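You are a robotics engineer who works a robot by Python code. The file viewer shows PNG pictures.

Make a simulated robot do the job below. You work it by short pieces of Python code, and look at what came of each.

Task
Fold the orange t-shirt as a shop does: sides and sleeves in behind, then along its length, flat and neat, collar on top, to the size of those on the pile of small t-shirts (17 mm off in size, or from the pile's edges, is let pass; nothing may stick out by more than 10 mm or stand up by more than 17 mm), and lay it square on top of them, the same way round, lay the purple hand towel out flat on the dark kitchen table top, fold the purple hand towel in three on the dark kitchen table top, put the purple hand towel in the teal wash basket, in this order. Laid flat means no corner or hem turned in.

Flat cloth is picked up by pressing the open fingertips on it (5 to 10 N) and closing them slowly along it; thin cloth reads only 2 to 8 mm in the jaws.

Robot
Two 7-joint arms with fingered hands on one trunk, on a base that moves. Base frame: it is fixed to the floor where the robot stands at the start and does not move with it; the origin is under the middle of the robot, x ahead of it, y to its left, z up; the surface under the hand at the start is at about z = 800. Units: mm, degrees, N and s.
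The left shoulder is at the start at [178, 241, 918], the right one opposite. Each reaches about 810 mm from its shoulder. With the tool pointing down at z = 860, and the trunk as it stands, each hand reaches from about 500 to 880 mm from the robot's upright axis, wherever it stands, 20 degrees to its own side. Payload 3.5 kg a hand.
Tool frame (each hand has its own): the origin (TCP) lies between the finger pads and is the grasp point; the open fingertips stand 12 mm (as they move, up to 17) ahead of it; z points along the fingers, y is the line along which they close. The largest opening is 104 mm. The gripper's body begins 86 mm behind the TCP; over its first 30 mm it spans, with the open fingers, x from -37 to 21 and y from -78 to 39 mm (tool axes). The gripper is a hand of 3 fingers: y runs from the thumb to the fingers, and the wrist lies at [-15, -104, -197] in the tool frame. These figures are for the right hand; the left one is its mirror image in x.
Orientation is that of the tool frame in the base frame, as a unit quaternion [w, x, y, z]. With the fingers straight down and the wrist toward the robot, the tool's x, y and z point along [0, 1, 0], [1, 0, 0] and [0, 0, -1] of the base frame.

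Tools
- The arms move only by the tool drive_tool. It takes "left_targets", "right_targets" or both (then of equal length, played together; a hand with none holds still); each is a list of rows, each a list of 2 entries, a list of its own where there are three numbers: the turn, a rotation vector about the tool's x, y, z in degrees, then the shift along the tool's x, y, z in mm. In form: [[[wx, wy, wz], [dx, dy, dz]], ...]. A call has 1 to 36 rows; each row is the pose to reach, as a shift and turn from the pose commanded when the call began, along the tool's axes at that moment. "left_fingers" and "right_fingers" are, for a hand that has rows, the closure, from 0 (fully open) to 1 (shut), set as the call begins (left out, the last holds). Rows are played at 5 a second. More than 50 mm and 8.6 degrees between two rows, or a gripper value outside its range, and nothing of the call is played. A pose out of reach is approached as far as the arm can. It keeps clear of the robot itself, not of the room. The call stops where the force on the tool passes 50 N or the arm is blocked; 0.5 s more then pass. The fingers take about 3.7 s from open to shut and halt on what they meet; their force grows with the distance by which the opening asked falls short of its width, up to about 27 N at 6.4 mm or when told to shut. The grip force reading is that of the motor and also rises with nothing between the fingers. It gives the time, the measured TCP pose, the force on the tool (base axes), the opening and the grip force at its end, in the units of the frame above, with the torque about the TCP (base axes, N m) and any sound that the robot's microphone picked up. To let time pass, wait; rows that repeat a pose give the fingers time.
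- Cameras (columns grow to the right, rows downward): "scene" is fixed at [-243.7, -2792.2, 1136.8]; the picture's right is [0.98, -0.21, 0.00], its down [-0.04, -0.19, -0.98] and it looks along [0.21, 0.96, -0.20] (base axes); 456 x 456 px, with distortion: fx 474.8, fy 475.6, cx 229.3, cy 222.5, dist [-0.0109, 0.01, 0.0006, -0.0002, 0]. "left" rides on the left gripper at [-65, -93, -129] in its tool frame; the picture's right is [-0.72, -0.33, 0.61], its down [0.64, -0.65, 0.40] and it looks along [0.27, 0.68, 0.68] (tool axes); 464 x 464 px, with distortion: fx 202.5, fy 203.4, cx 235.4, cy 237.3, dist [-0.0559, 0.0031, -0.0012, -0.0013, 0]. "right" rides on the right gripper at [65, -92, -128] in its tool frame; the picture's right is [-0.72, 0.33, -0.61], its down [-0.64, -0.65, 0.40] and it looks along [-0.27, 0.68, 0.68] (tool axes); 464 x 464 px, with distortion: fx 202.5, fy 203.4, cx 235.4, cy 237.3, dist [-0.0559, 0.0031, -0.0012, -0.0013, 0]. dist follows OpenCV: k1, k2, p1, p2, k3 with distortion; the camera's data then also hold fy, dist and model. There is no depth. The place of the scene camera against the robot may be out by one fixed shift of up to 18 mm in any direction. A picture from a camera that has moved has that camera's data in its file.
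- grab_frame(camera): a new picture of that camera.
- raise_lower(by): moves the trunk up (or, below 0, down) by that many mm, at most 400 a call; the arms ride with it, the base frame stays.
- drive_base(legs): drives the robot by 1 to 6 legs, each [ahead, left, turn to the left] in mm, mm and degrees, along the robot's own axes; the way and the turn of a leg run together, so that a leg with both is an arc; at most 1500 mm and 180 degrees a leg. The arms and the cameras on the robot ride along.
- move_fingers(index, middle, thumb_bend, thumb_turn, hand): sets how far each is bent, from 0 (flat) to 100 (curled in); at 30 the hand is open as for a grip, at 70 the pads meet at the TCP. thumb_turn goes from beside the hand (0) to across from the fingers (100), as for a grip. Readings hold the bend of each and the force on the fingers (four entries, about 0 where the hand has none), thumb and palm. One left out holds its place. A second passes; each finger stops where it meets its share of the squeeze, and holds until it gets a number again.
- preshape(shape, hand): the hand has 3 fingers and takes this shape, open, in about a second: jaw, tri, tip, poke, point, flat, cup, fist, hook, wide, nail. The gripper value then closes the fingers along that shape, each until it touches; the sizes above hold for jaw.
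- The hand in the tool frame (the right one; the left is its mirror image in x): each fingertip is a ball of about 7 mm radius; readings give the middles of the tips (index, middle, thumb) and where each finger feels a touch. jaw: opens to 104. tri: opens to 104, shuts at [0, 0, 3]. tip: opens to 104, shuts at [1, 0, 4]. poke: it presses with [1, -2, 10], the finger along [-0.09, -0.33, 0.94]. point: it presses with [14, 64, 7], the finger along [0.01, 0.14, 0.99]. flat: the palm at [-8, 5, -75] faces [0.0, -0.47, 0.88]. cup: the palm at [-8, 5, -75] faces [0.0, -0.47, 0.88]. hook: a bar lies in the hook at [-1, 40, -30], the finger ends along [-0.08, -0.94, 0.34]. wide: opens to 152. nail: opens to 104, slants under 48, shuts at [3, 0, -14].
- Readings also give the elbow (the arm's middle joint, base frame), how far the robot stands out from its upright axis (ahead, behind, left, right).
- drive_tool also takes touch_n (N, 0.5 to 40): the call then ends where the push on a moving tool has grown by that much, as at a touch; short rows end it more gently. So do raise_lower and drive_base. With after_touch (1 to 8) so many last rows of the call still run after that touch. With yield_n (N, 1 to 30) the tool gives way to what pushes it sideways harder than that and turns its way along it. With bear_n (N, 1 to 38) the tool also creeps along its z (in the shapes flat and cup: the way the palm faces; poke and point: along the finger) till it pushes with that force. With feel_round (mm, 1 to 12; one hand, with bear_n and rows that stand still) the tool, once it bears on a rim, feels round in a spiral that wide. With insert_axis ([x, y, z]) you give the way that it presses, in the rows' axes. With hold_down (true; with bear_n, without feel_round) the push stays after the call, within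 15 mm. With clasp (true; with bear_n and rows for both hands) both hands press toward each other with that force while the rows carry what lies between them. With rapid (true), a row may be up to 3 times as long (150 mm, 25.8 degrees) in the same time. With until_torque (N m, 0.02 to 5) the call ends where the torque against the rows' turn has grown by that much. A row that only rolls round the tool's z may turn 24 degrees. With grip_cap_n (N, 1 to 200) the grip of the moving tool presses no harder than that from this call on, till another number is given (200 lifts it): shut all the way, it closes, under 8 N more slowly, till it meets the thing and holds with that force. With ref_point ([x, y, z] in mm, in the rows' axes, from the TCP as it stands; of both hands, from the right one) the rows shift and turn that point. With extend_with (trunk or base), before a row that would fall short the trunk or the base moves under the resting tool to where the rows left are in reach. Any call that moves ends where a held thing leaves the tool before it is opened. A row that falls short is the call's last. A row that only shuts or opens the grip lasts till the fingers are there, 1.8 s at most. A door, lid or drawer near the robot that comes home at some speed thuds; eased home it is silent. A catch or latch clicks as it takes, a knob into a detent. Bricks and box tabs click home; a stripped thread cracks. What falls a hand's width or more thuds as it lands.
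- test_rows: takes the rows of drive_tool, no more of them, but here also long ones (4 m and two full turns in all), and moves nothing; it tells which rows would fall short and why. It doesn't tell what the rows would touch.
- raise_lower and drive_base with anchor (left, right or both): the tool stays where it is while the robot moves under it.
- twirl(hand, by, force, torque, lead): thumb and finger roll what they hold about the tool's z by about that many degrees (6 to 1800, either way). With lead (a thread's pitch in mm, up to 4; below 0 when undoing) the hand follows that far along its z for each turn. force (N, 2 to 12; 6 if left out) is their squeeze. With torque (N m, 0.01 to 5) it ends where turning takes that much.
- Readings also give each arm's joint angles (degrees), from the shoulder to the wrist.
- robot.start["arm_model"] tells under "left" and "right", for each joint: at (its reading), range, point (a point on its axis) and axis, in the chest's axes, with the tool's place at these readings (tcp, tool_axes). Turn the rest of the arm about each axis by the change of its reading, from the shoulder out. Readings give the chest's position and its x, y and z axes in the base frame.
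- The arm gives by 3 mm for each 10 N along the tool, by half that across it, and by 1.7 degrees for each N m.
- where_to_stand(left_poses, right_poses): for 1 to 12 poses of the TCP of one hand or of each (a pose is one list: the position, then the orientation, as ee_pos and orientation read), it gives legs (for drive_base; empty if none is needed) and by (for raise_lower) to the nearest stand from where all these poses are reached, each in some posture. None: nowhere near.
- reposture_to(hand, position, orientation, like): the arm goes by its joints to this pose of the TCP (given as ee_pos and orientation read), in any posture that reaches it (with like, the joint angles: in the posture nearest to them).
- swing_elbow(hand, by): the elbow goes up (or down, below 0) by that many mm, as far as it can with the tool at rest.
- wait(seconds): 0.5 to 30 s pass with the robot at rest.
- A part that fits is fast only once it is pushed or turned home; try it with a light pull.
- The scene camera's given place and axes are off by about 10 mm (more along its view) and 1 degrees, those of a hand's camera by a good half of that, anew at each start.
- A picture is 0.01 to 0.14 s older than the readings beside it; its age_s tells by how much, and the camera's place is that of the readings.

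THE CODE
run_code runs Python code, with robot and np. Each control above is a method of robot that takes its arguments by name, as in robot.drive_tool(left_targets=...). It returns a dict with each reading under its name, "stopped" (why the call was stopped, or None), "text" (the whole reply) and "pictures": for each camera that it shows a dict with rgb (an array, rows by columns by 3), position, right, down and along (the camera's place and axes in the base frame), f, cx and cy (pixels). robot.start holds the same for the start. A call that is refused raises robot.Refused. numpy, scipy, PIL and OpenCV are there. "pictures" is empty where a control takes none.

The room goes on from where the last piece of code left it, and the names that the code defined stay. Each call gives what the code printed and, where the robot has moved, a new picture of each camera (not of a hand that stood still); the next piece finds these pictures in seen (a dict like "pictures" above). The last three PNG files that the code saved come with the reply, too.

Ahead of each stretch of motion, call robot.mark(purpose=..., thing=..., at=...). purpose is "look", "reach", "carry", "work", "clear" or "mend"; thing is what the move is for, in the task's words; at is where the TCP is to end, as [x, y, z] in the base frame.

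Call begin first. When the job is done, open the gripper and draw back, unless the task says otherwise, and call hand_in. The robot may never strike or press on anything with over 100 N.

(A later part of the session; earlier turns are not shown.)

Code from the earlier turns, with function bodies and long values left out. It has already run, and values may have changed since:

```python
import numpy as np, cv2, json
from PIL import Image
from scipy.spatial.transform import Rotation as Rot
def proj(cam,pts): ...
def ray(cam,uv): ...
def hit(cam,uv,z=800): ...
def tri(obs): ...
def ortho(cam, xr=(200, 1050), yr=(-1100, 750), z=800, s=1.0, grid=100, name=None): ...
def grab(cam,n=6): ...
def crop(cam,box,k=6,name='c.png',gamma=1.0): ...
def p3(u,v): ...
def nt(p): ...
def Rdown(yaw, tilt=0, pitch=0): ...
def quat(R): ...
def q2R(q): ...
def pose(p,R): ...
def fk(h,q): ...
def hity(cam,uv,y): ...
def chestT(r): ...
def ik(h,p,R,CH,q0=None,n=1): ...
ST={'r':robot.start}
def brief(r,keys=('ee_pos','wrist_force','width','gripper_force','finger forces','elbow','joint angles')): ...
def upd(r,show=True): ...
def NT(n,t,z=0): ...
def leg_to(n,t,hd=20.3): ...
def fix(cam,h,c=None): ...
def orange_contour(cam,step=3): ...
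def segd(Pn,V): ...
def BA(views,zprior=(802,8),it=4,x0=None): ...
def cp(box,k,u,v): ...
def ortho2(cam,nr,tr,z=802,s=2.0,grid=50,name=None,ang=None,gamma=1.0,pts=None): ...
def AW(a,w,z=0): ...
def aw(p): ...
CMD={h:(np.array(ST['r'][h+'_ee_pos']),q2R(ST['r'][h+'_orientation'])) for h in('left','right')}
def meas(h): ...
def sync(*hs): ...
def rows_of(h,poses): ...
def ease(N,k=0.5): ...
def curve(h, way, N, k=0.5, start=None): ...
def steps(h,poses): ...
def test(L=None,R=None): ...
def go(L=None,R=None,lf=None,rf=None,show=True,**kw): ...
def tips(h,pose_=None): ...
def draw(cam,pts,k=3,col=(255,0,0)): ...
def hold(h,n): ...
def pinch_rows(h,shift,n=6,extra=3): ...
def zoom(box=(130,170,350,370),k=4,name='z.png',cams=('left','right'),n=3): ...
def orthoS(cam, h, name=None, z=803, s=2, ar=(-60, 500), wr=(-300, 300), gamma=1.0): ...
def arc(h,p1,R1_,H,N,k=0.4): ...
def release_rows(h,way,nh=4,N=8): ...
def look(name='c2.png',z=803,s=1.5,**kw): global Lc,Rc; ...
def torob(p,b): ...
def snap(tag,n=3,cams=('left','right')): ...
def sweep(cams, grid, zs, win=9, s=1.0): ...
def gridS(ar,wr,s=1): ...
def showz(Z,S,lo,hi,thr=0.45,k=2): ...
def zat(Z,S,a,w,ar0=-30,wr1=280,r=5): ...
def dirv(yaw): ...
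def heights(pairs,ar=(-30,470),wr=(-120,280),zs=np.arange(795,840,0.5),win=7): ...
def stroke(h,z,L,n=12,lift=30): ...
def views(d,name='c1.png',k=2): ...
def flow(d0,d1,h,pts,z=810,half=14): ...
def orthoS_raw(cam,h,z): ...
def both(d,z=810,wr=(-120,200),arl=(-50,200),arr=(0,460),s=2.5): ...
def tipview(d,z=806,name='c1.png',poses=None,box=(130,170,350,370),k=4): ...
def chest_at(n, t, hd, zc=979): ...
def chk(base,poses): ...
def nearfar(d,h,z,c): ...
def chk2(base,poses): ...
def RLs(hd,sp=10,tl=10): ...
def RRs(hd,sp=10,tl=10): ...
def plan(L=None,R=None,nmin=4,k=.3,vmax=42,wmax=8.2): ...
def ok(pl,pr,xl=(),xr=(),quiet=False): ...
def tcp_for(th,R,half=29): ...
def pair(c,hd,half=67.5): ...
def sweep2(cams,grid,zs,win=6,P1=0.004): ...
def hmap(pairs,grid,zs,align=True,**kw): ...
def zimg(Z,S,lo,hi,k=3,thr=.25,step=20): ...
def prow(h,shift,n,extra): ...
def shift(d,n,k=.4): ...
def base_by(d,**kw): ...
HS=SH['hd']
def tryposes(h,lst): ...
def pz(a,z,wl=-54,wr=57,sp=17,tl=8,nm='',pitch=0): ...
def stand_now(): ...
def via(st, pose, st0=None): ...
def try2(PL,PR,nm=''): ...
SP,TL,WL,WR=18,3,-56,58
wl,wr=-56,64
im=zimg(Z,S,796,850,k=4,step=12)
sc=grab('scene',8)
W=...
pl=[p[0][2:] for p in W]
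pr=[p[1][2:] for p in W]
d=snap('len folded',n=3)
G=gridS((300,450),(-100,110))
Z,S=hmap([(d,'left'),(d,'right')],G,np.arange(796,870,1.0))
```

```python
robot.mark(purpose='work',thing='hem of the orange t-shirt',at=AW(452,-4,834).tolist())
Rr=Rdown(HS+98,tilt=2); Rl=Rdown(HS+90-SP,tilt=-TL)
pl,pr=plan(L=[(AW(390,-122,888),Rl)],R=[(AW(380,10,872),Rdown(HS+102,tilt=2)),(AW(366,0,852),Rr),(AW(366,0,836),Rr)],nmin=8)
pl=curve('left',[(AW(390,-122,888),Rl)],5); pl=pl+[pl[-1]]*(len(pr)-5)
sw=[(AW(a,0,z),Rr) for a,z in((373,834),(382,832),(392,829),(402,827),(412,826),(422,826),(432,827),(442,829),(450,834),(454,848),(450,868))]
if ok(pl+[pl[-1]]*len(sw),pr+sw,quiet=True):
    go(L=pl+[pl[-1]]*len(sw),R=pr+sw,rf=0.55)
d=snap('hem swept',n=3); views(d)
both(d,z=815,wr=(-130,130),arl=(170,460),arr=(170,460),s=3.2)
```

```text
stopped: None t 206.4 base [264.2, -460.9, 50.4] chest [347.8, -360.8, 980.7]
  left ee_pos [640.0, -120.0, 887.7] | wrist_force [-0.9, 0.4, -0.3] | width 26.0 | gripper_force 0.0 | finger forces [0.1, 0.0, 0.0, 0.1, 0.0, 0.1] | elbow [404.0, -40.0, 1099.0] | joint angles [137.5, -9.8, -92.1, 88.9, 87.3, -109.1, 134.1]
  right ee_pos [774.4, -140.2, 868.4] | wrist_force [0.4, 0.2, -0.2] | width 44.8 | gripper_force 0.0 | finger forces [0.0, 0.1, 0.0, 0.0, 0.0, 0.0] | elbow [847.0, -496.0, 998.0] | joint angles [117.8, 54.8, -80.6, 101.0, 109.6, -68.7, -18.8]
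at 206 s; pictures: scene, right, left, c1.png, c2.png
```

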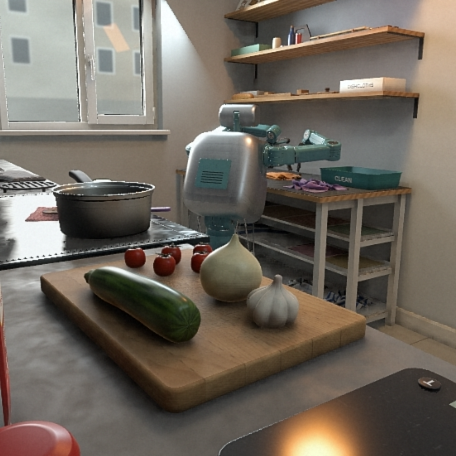

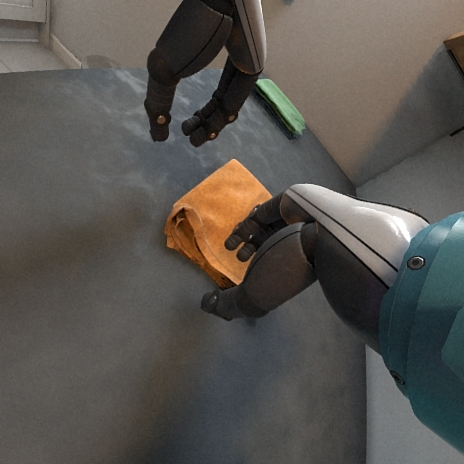

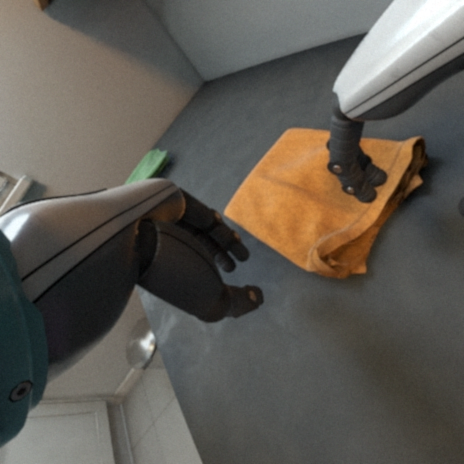

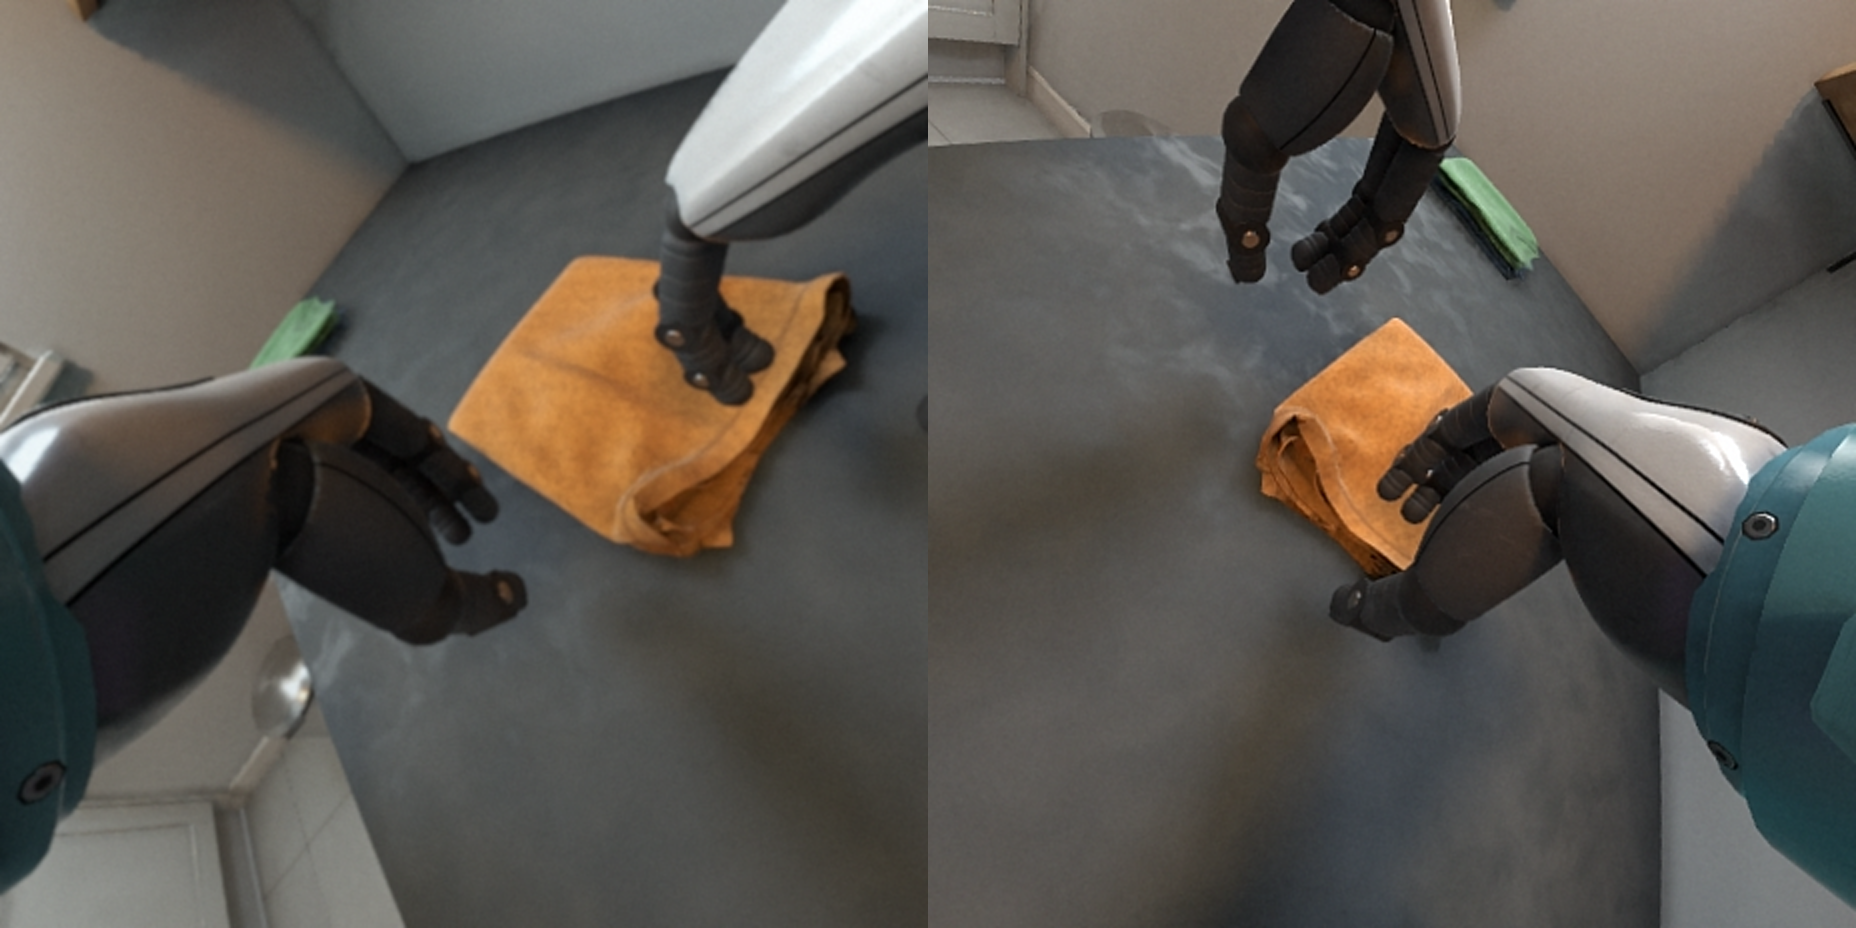

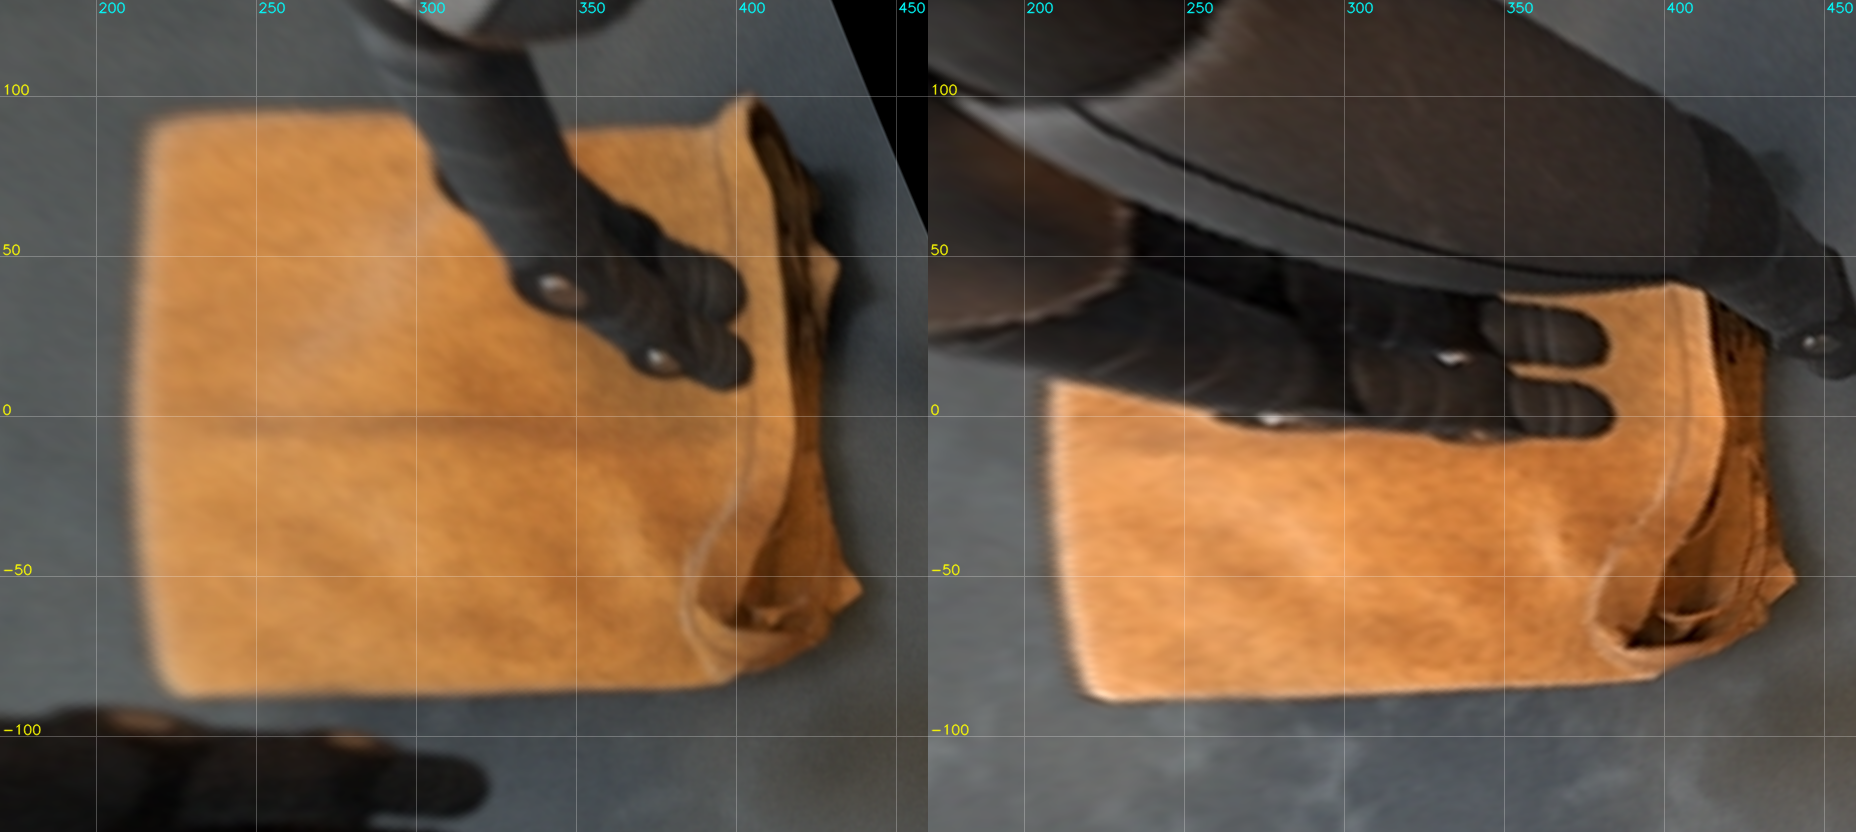

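```python
G=gridS((200,450),(-100,110))
Z,S=hmap([(d,'left'),(d,'right')],G,np.arange(796,860,1.0))
Image.fromarray(zimg(Z,S,796,850,k=5,step=10)).save('c1.png')
c=grab('left',5); c2=grab('right',5)
Image.fromarray(np.hstack([cv2.resize(c['rgb'][200:300,290:390],None,fx=9,fy=9,interpolation=cv2.INTER_CUBIC),cv2.resize(c2['rgb'][185:285,145:245],None,fx=9,fy=9,interpolation=cv2.INTER_CUBIC)])).save('c2.png')
```

```text
shift -1;
at 206 s; pictures: c1.png, c2.png
```

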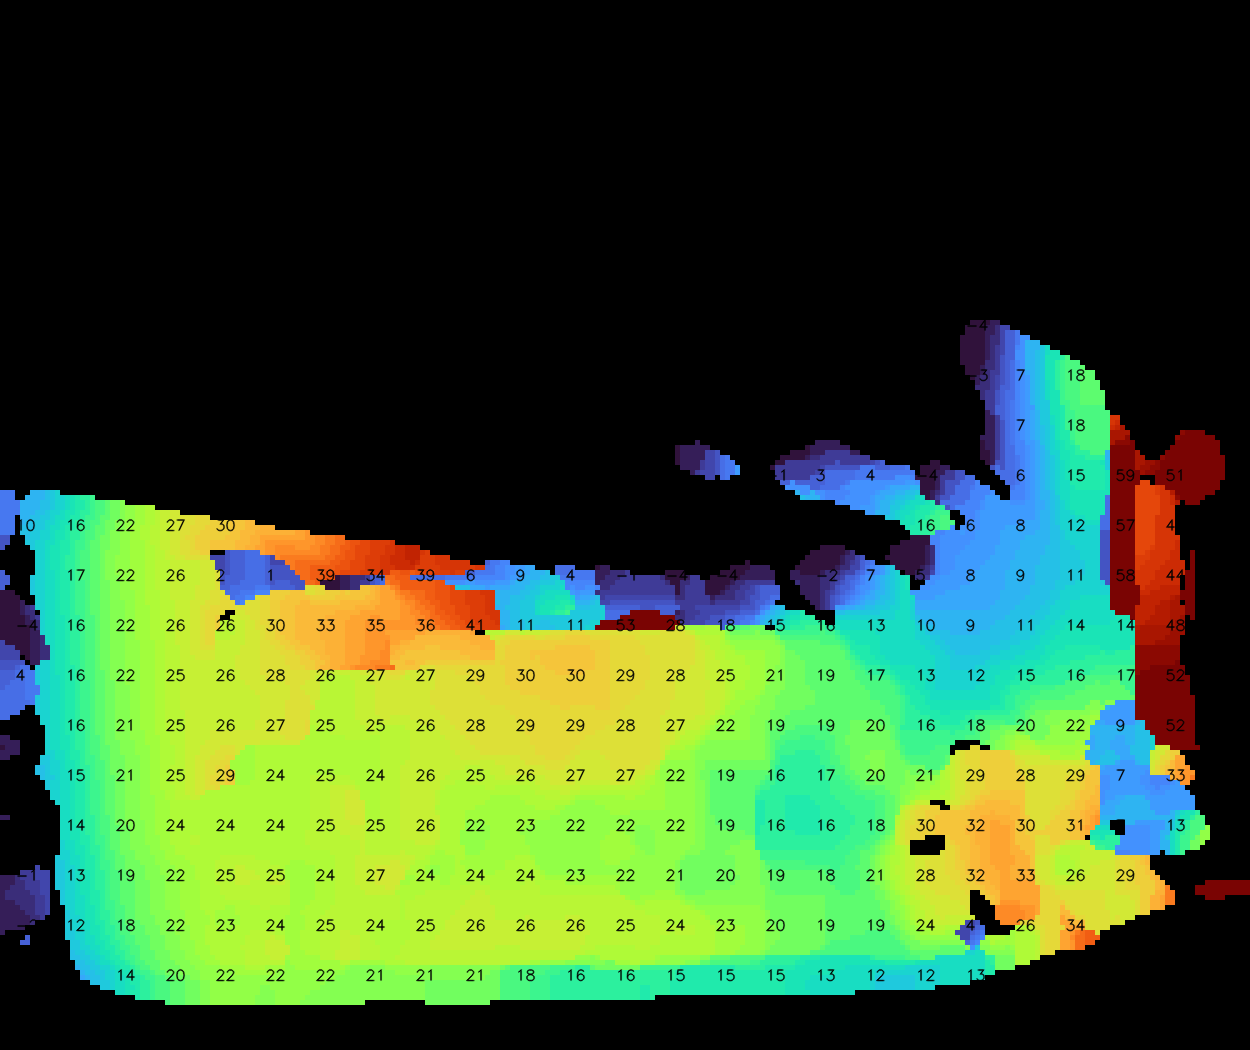

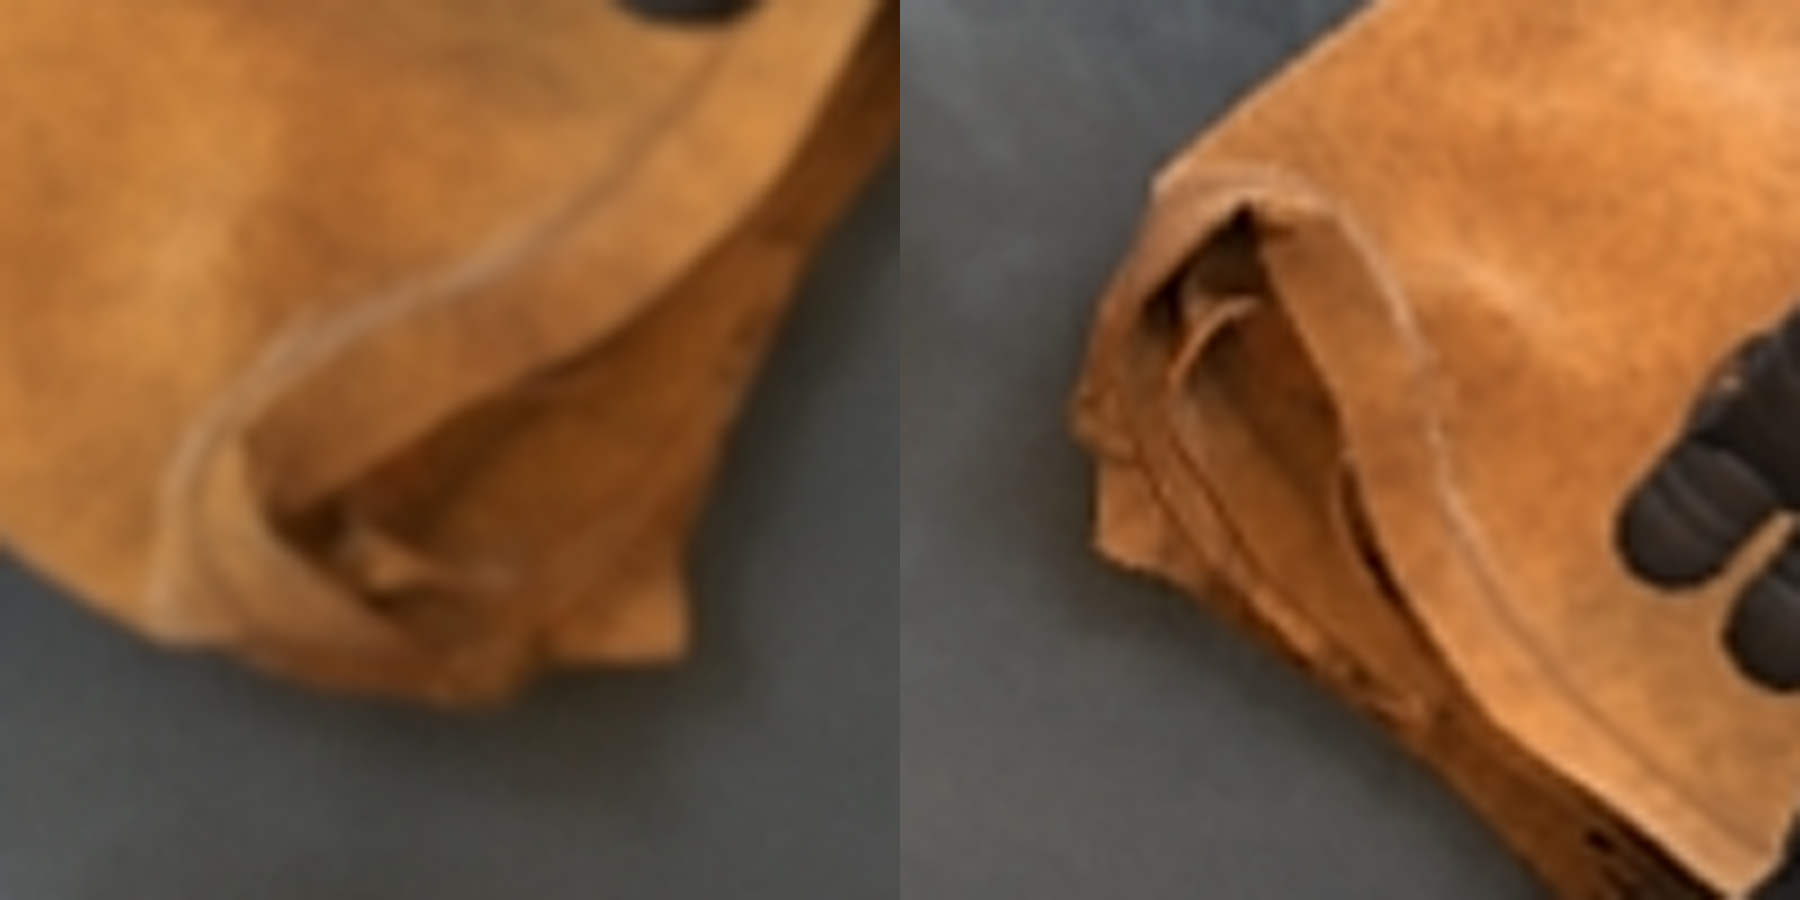

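```python
robot.mark(purpose='work',thing='hem corners of the orange t-shirt',at=AW(436,0,831).tolist())
Rl=Rdown(HS+62,tilt=-2); Rr=Rdown(HS+104,tilt=2)
pl,pr=plan(L=[(AW(378,-85,868),Rl),(AW(376,-71,848),Rl),(AW(378,-71,835),Rl)],R=[(AW(420,45,878),Rr),(AW(380,70,860),Rr),(AW(380,70,841),Rr)],nmin=8)
swl=[(AW(a,-71,z),Rl) for a,z in((386,833),(396,832),(406,831),(416,830),(426,830),(435,831),(439,838),(436,852))]
swr=[(AW(a,70,z),Rr) for a,z in((388,838),(398,835),(408,833),(418,832),(428,831),(437,832),(441,839),(438,853))]
Rl2=Rdown(HS+72,tilt=-3); Rr2=Rdown(HS+106,tilt=3)
el=curve('left',[(AW(414,-64,872),Rl2)],3,start=swl[-1]); er=curve('right',[(AW(414,66,872),Rr2)],3,start=swr[-1])
if ok(pl+swl+el,pr+swr+er,quiet=True):
    go(L=pl+swl+el,R=pr+swr+er,rf=0.76)
d=snap('corners swept',n=3); views(d)
both(d,z=812,wr=(-130,130),arl=(170,460),arr=(170,460),s=3.2)
```

```text
stopped: None t 210.5 base [264.2, -460.9, 50.4] chest [347.5, -360.9, 981.3]
  left ee_pos [702.7, -125.1, 872.0] | wrist_force [-0.1, 0.4, -0.2] | width 26.0 | gripper_force 0.0 | finger forces [0.0, 0.0, 0.0, 0.1, 0.1, 0.1] | elbow [438.0, -80.0, 1070.0] | joint angles [132.7, -20.3, -93.3, 68.5, 80.4, -106.8, 123.9]
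  right ee_pos [825.8, -85.3, 872.1] | wrist_force [0.3, 0.4, -0.3] | width 24.8 | gripper_force 0.1 | finger forces [0.1, 0.0, 0.0, 0.1, 0.0, 0.1] | elbow [836.0, -421.0, 999.0] | joint angles [116.4, 40.4, -79.0, 71.2, 115.3, -78.0, -40.8]
at 211 s; pictures: scene, right, left, c1.png, c2.png
```

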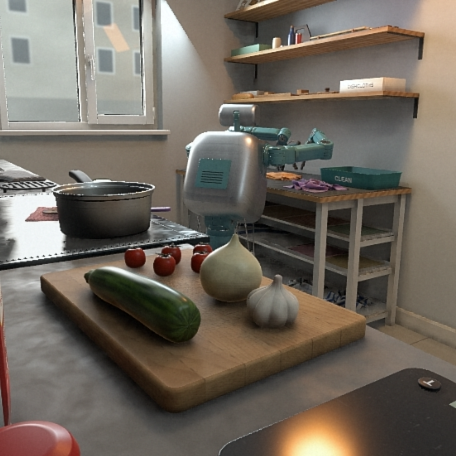

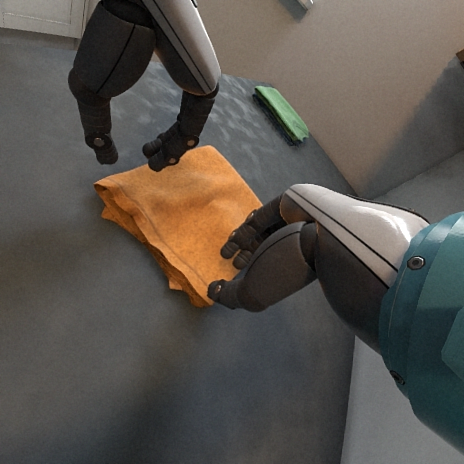

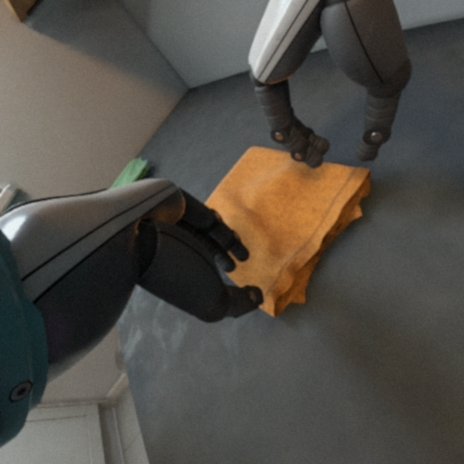

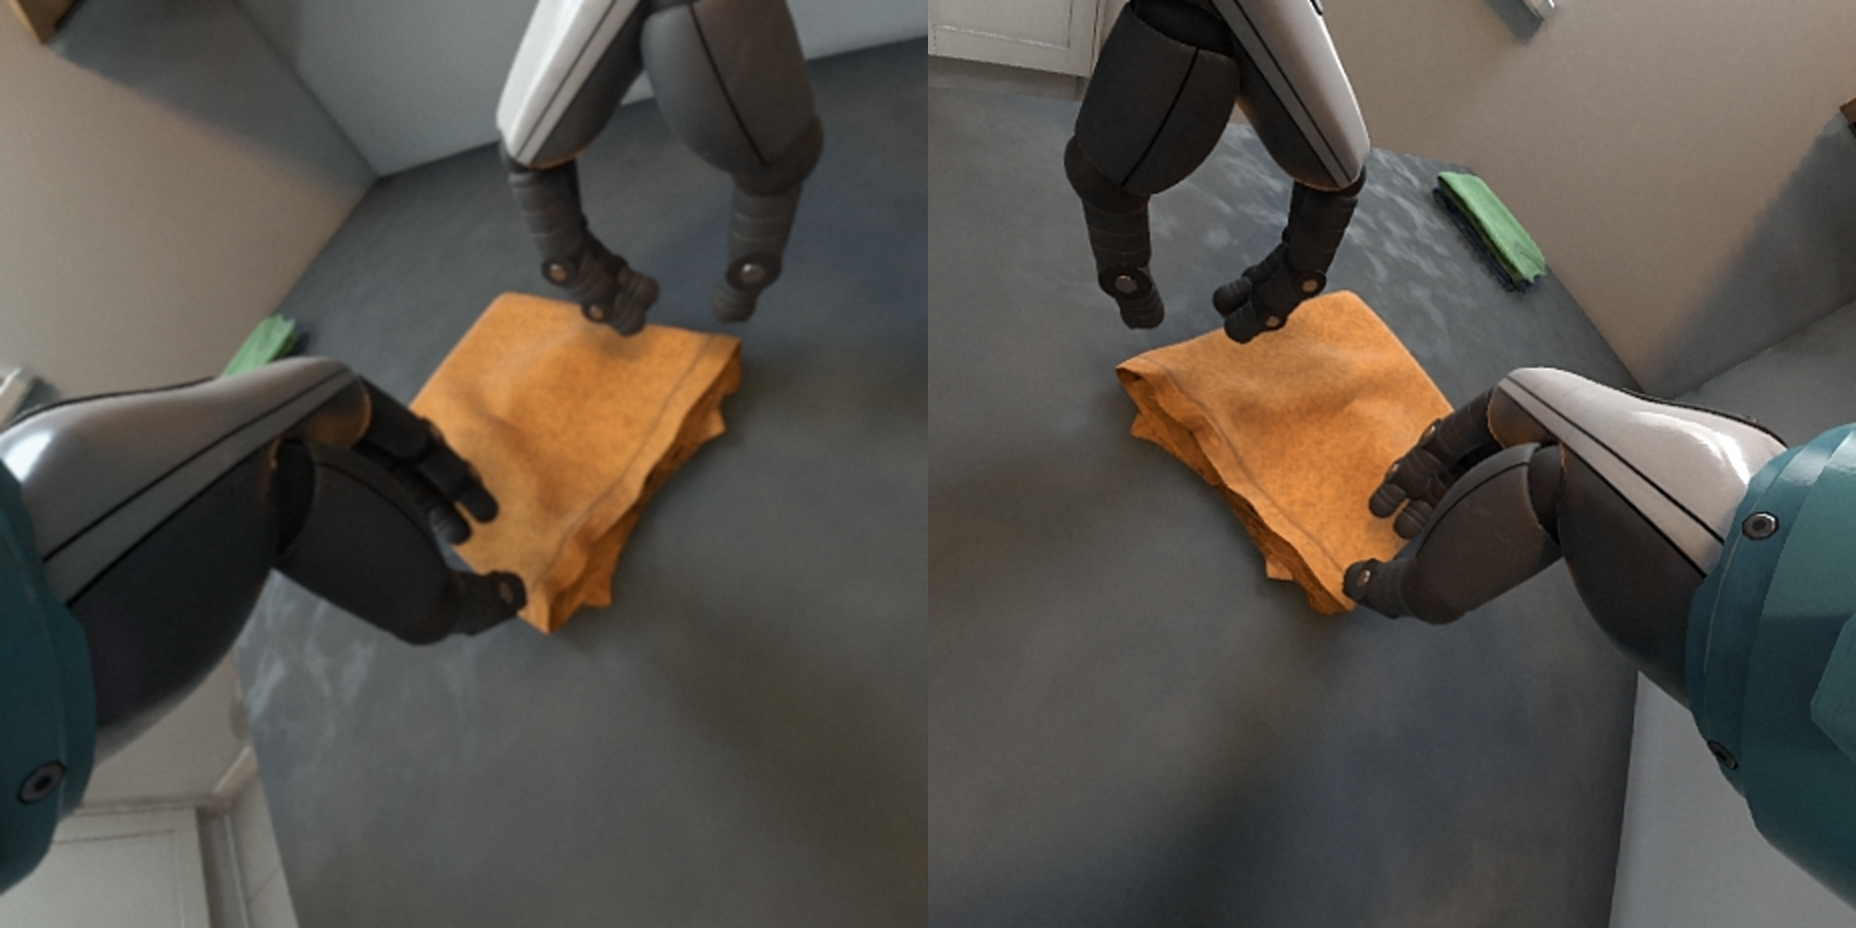

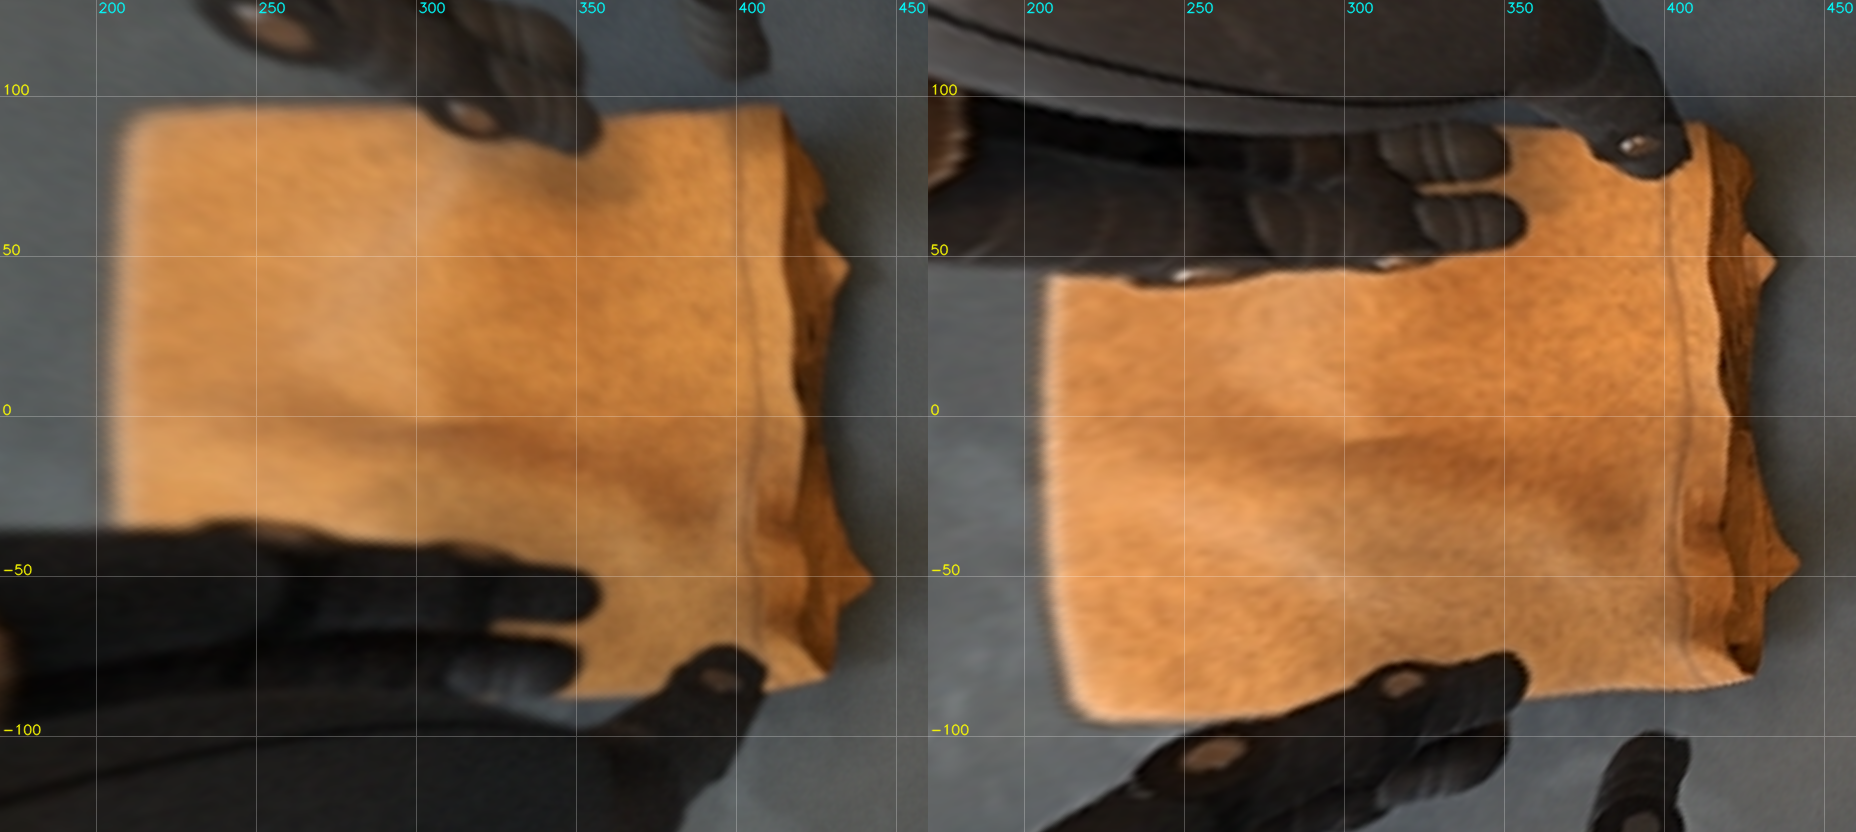

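```python
robot.mark(purpose='reach',thing='folded orange t-shirt at its shoulders',at=AW(413,3,816).tolist())
Rl2=Rdown(HS+72,tilt=-2); Rr2=Rdown(HS+104,tilt=2)
rowsL=[(AW(a,w,z),Rl2) for a,w,z in((417,-65,862),(420,-66,848),(421,-66,836),(421,-66,829),(420,-66,826),(417,-65,825),(414,-64,825),(413,-64,822),(413,-64,819))]
rowsR=[(AW(a,w,z),Rr2) for a,w,z in((416,68,862),(419,69,848),(420,69,837),(420,69,830),(419,69,827),(416,70,826),(413,70,826),(412,70,823),(412,70,819))]
if ok(rowsL,rowsR,quiet=True):
    go(L=rowsL,R=rowsR,lf=0.71,rf=0.71,show=False)
    r=go(L=hold('left',3),R=hold('right',3),bear_n=7,show=False)
    for h in('left','right'): print(h,aw(meas(h)[0]),r[h+'_wrist_force'],r[h+'_width'],aw(tips(h)).round(1).tolist())
d=snap('pick down',n=3); views(d)
both(d,z=808,wr=(-130,130),arl=(170,460),arr=(170,460),s=3.2)
```

```text
left [412.4 -64.1 818.8] [-0.2, -0.3, 6.4] 30.0 [[394.9, -51.1, 814.5], [388.6, -66.3, 814.5], [434.1, -71.1, 816.1]]
right [410.9  69.8 818.4] [0.5, 0.2, 5.2] 31.2 [[392.1, 58.4, 814.5], [386.6, 75.4, 815.3], [432.9, 74.4, 815.1]]
at 214 s; pictures: scene, right, left, c1.png, c2.png
```

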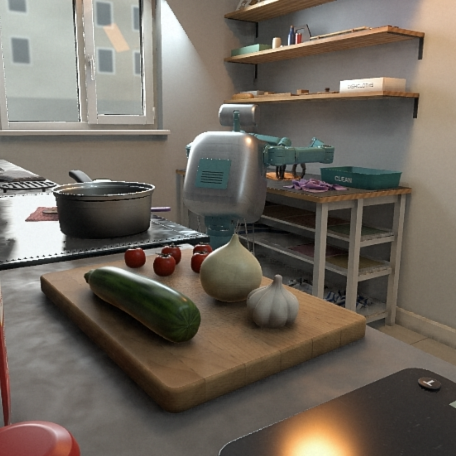

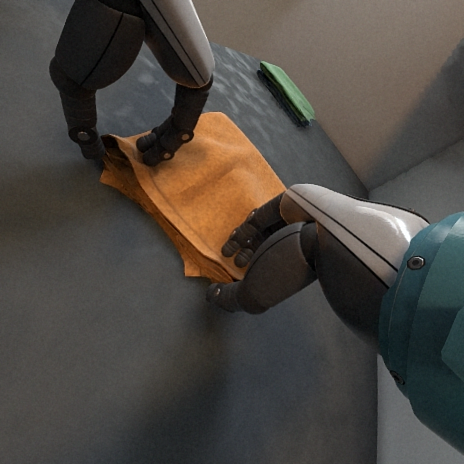

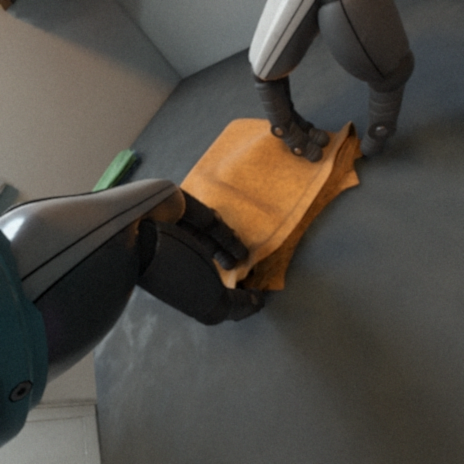

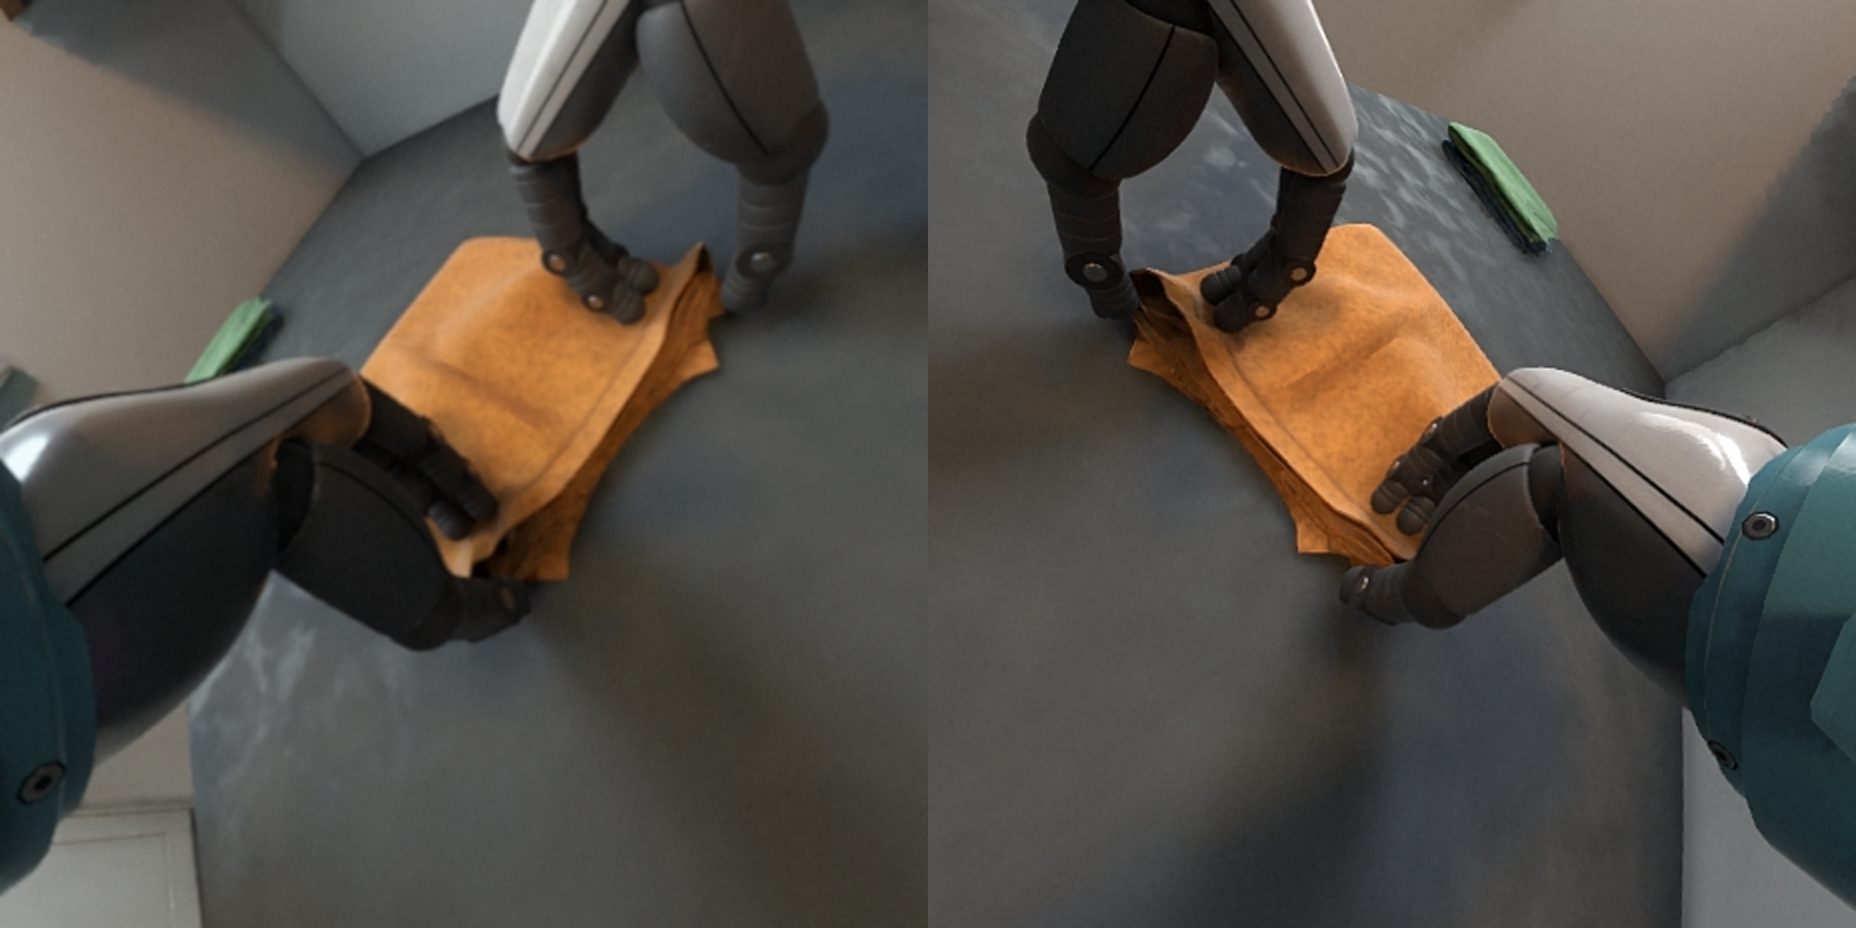

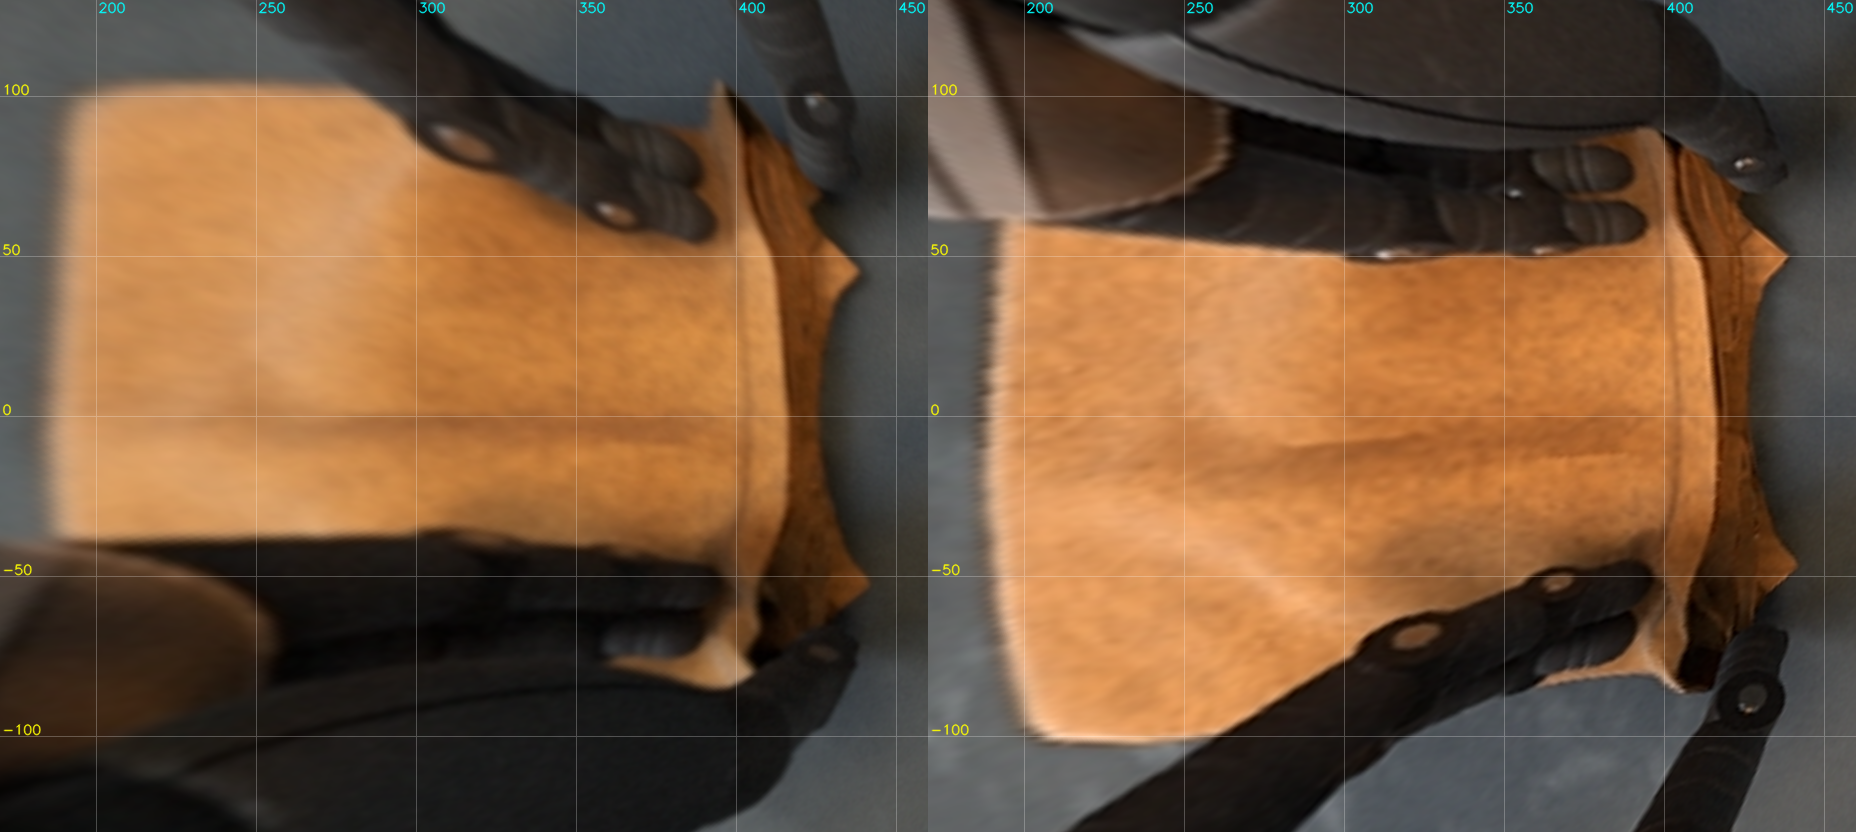

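```python
def pitched(h,deg):
    p,R=CMD[h]; f=np.array([0,22.,4.]); R2=R@Rot.from_euler('x',deg,degrees=True).as_matrix(); return p+R@f-R2@f,R2
print(ST['r']['left_joint angles'],ST['r']['right_joint angles'])
for dg in(-5,-7,-9): try2([pitched('left',dg)],[pitched('right',dg)],dg)
```

```text
[126.8, -21.0, -97.5, 70.3, 77.1, -104.5, 127.1] [111.5, 42.5, -81.5, 75.1, 112.7, -70.0, -41.0]
-5 OK
-7 OK
-9 OK
at 214 s; pictures: scene
```

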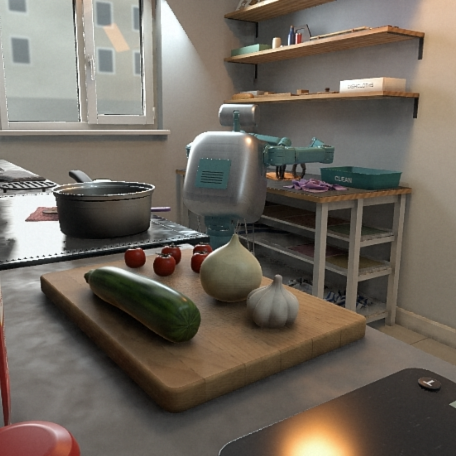

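```python
r=go(L=[pitched('left',x) for x in(-3,-6.5,-9.5,-9.5)],R=[pitched('right',x) for x in(-3,-6.5,-9,-9)],bear_n=7,show=False)
for h in('left','right'): print(h,aw(meas(h)[0]),r[h+'_wrist_force'],r[h+'_width'],aw(tips(h)).round(1).tolist())
r=go(L=prow('left',12,6,3),R=prow('right',12,6,3),lf=1,rf=1,bear_n=7)
for h in('left','right'): print(h,aw(meas(h)[0]),r[h+'_wrist_force'],r[h+'_width'],aw(tips(h)).round(1).tolist())
d=snap('pick closed',n=3); views(d)
```

```text
left [412.4 -64.4 816. ] [1.2, -1.9, 5.0] 32.0 [[393.6, -52.1, 814.9], [387.5, -67.5, 815.1], [433.7, -71.2, 810.6]]
right [412.9  70.9 815.6] [-0.1, -1.4, 6.4] 30.4 [[392.6, 60.1, 816.1], [389.5, 76.2, 814.6], [434.2, 75.3, 809.0]]
stopped: None t 217.2 base [264.1, -460.9, 50.4] chest [346.9, -361.5, 981.3]
  left ee_pos [700.8, -112.1, 817.6] | wrist_force [-0.2, -0.1, 6.3] | width 0.0 | gripper_force 27.2 | finger forces [0.1, 0.1, 0.0, 0.0, 0.0, 0.1] | elbow [449.0, -85.0, 1040.0] | joint angles [127.4, -22.7, -100.6, 70.4, 74.2, -106.4, 128.3]
  right ee_pos [823.8, -73.1, 817.5] | wrist_force [0.6, 0.2, 6.5] | width 0.0 | gripper_force 27.1 | finger forces [0.1, 0.1, 0.0, 0.1, 0.0, 0.0] | elbow [842.0, -444.0, 958.0] | joint angles [106.5, 45.0, -77.0, 76.8, 116.5, -64.5, -45.0]
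left [400.1 -61.3 817.6] [-0.2, -0.1, 6.3] 0.0 [[399.2, -53.4, 814.3], [394.0, -69.3, 814.5], [409.5, -62.9, 812.4]]
right [400.5  67.7 817.5] [0.6, 0.2, 6.5] 0.0 [[395.9, 60.1, 813.8], [394.3, 75.5, 815.1], [407.7, 68.9, 814.0]]
at 218 s; pictures: scene, right, left, c1.png
```

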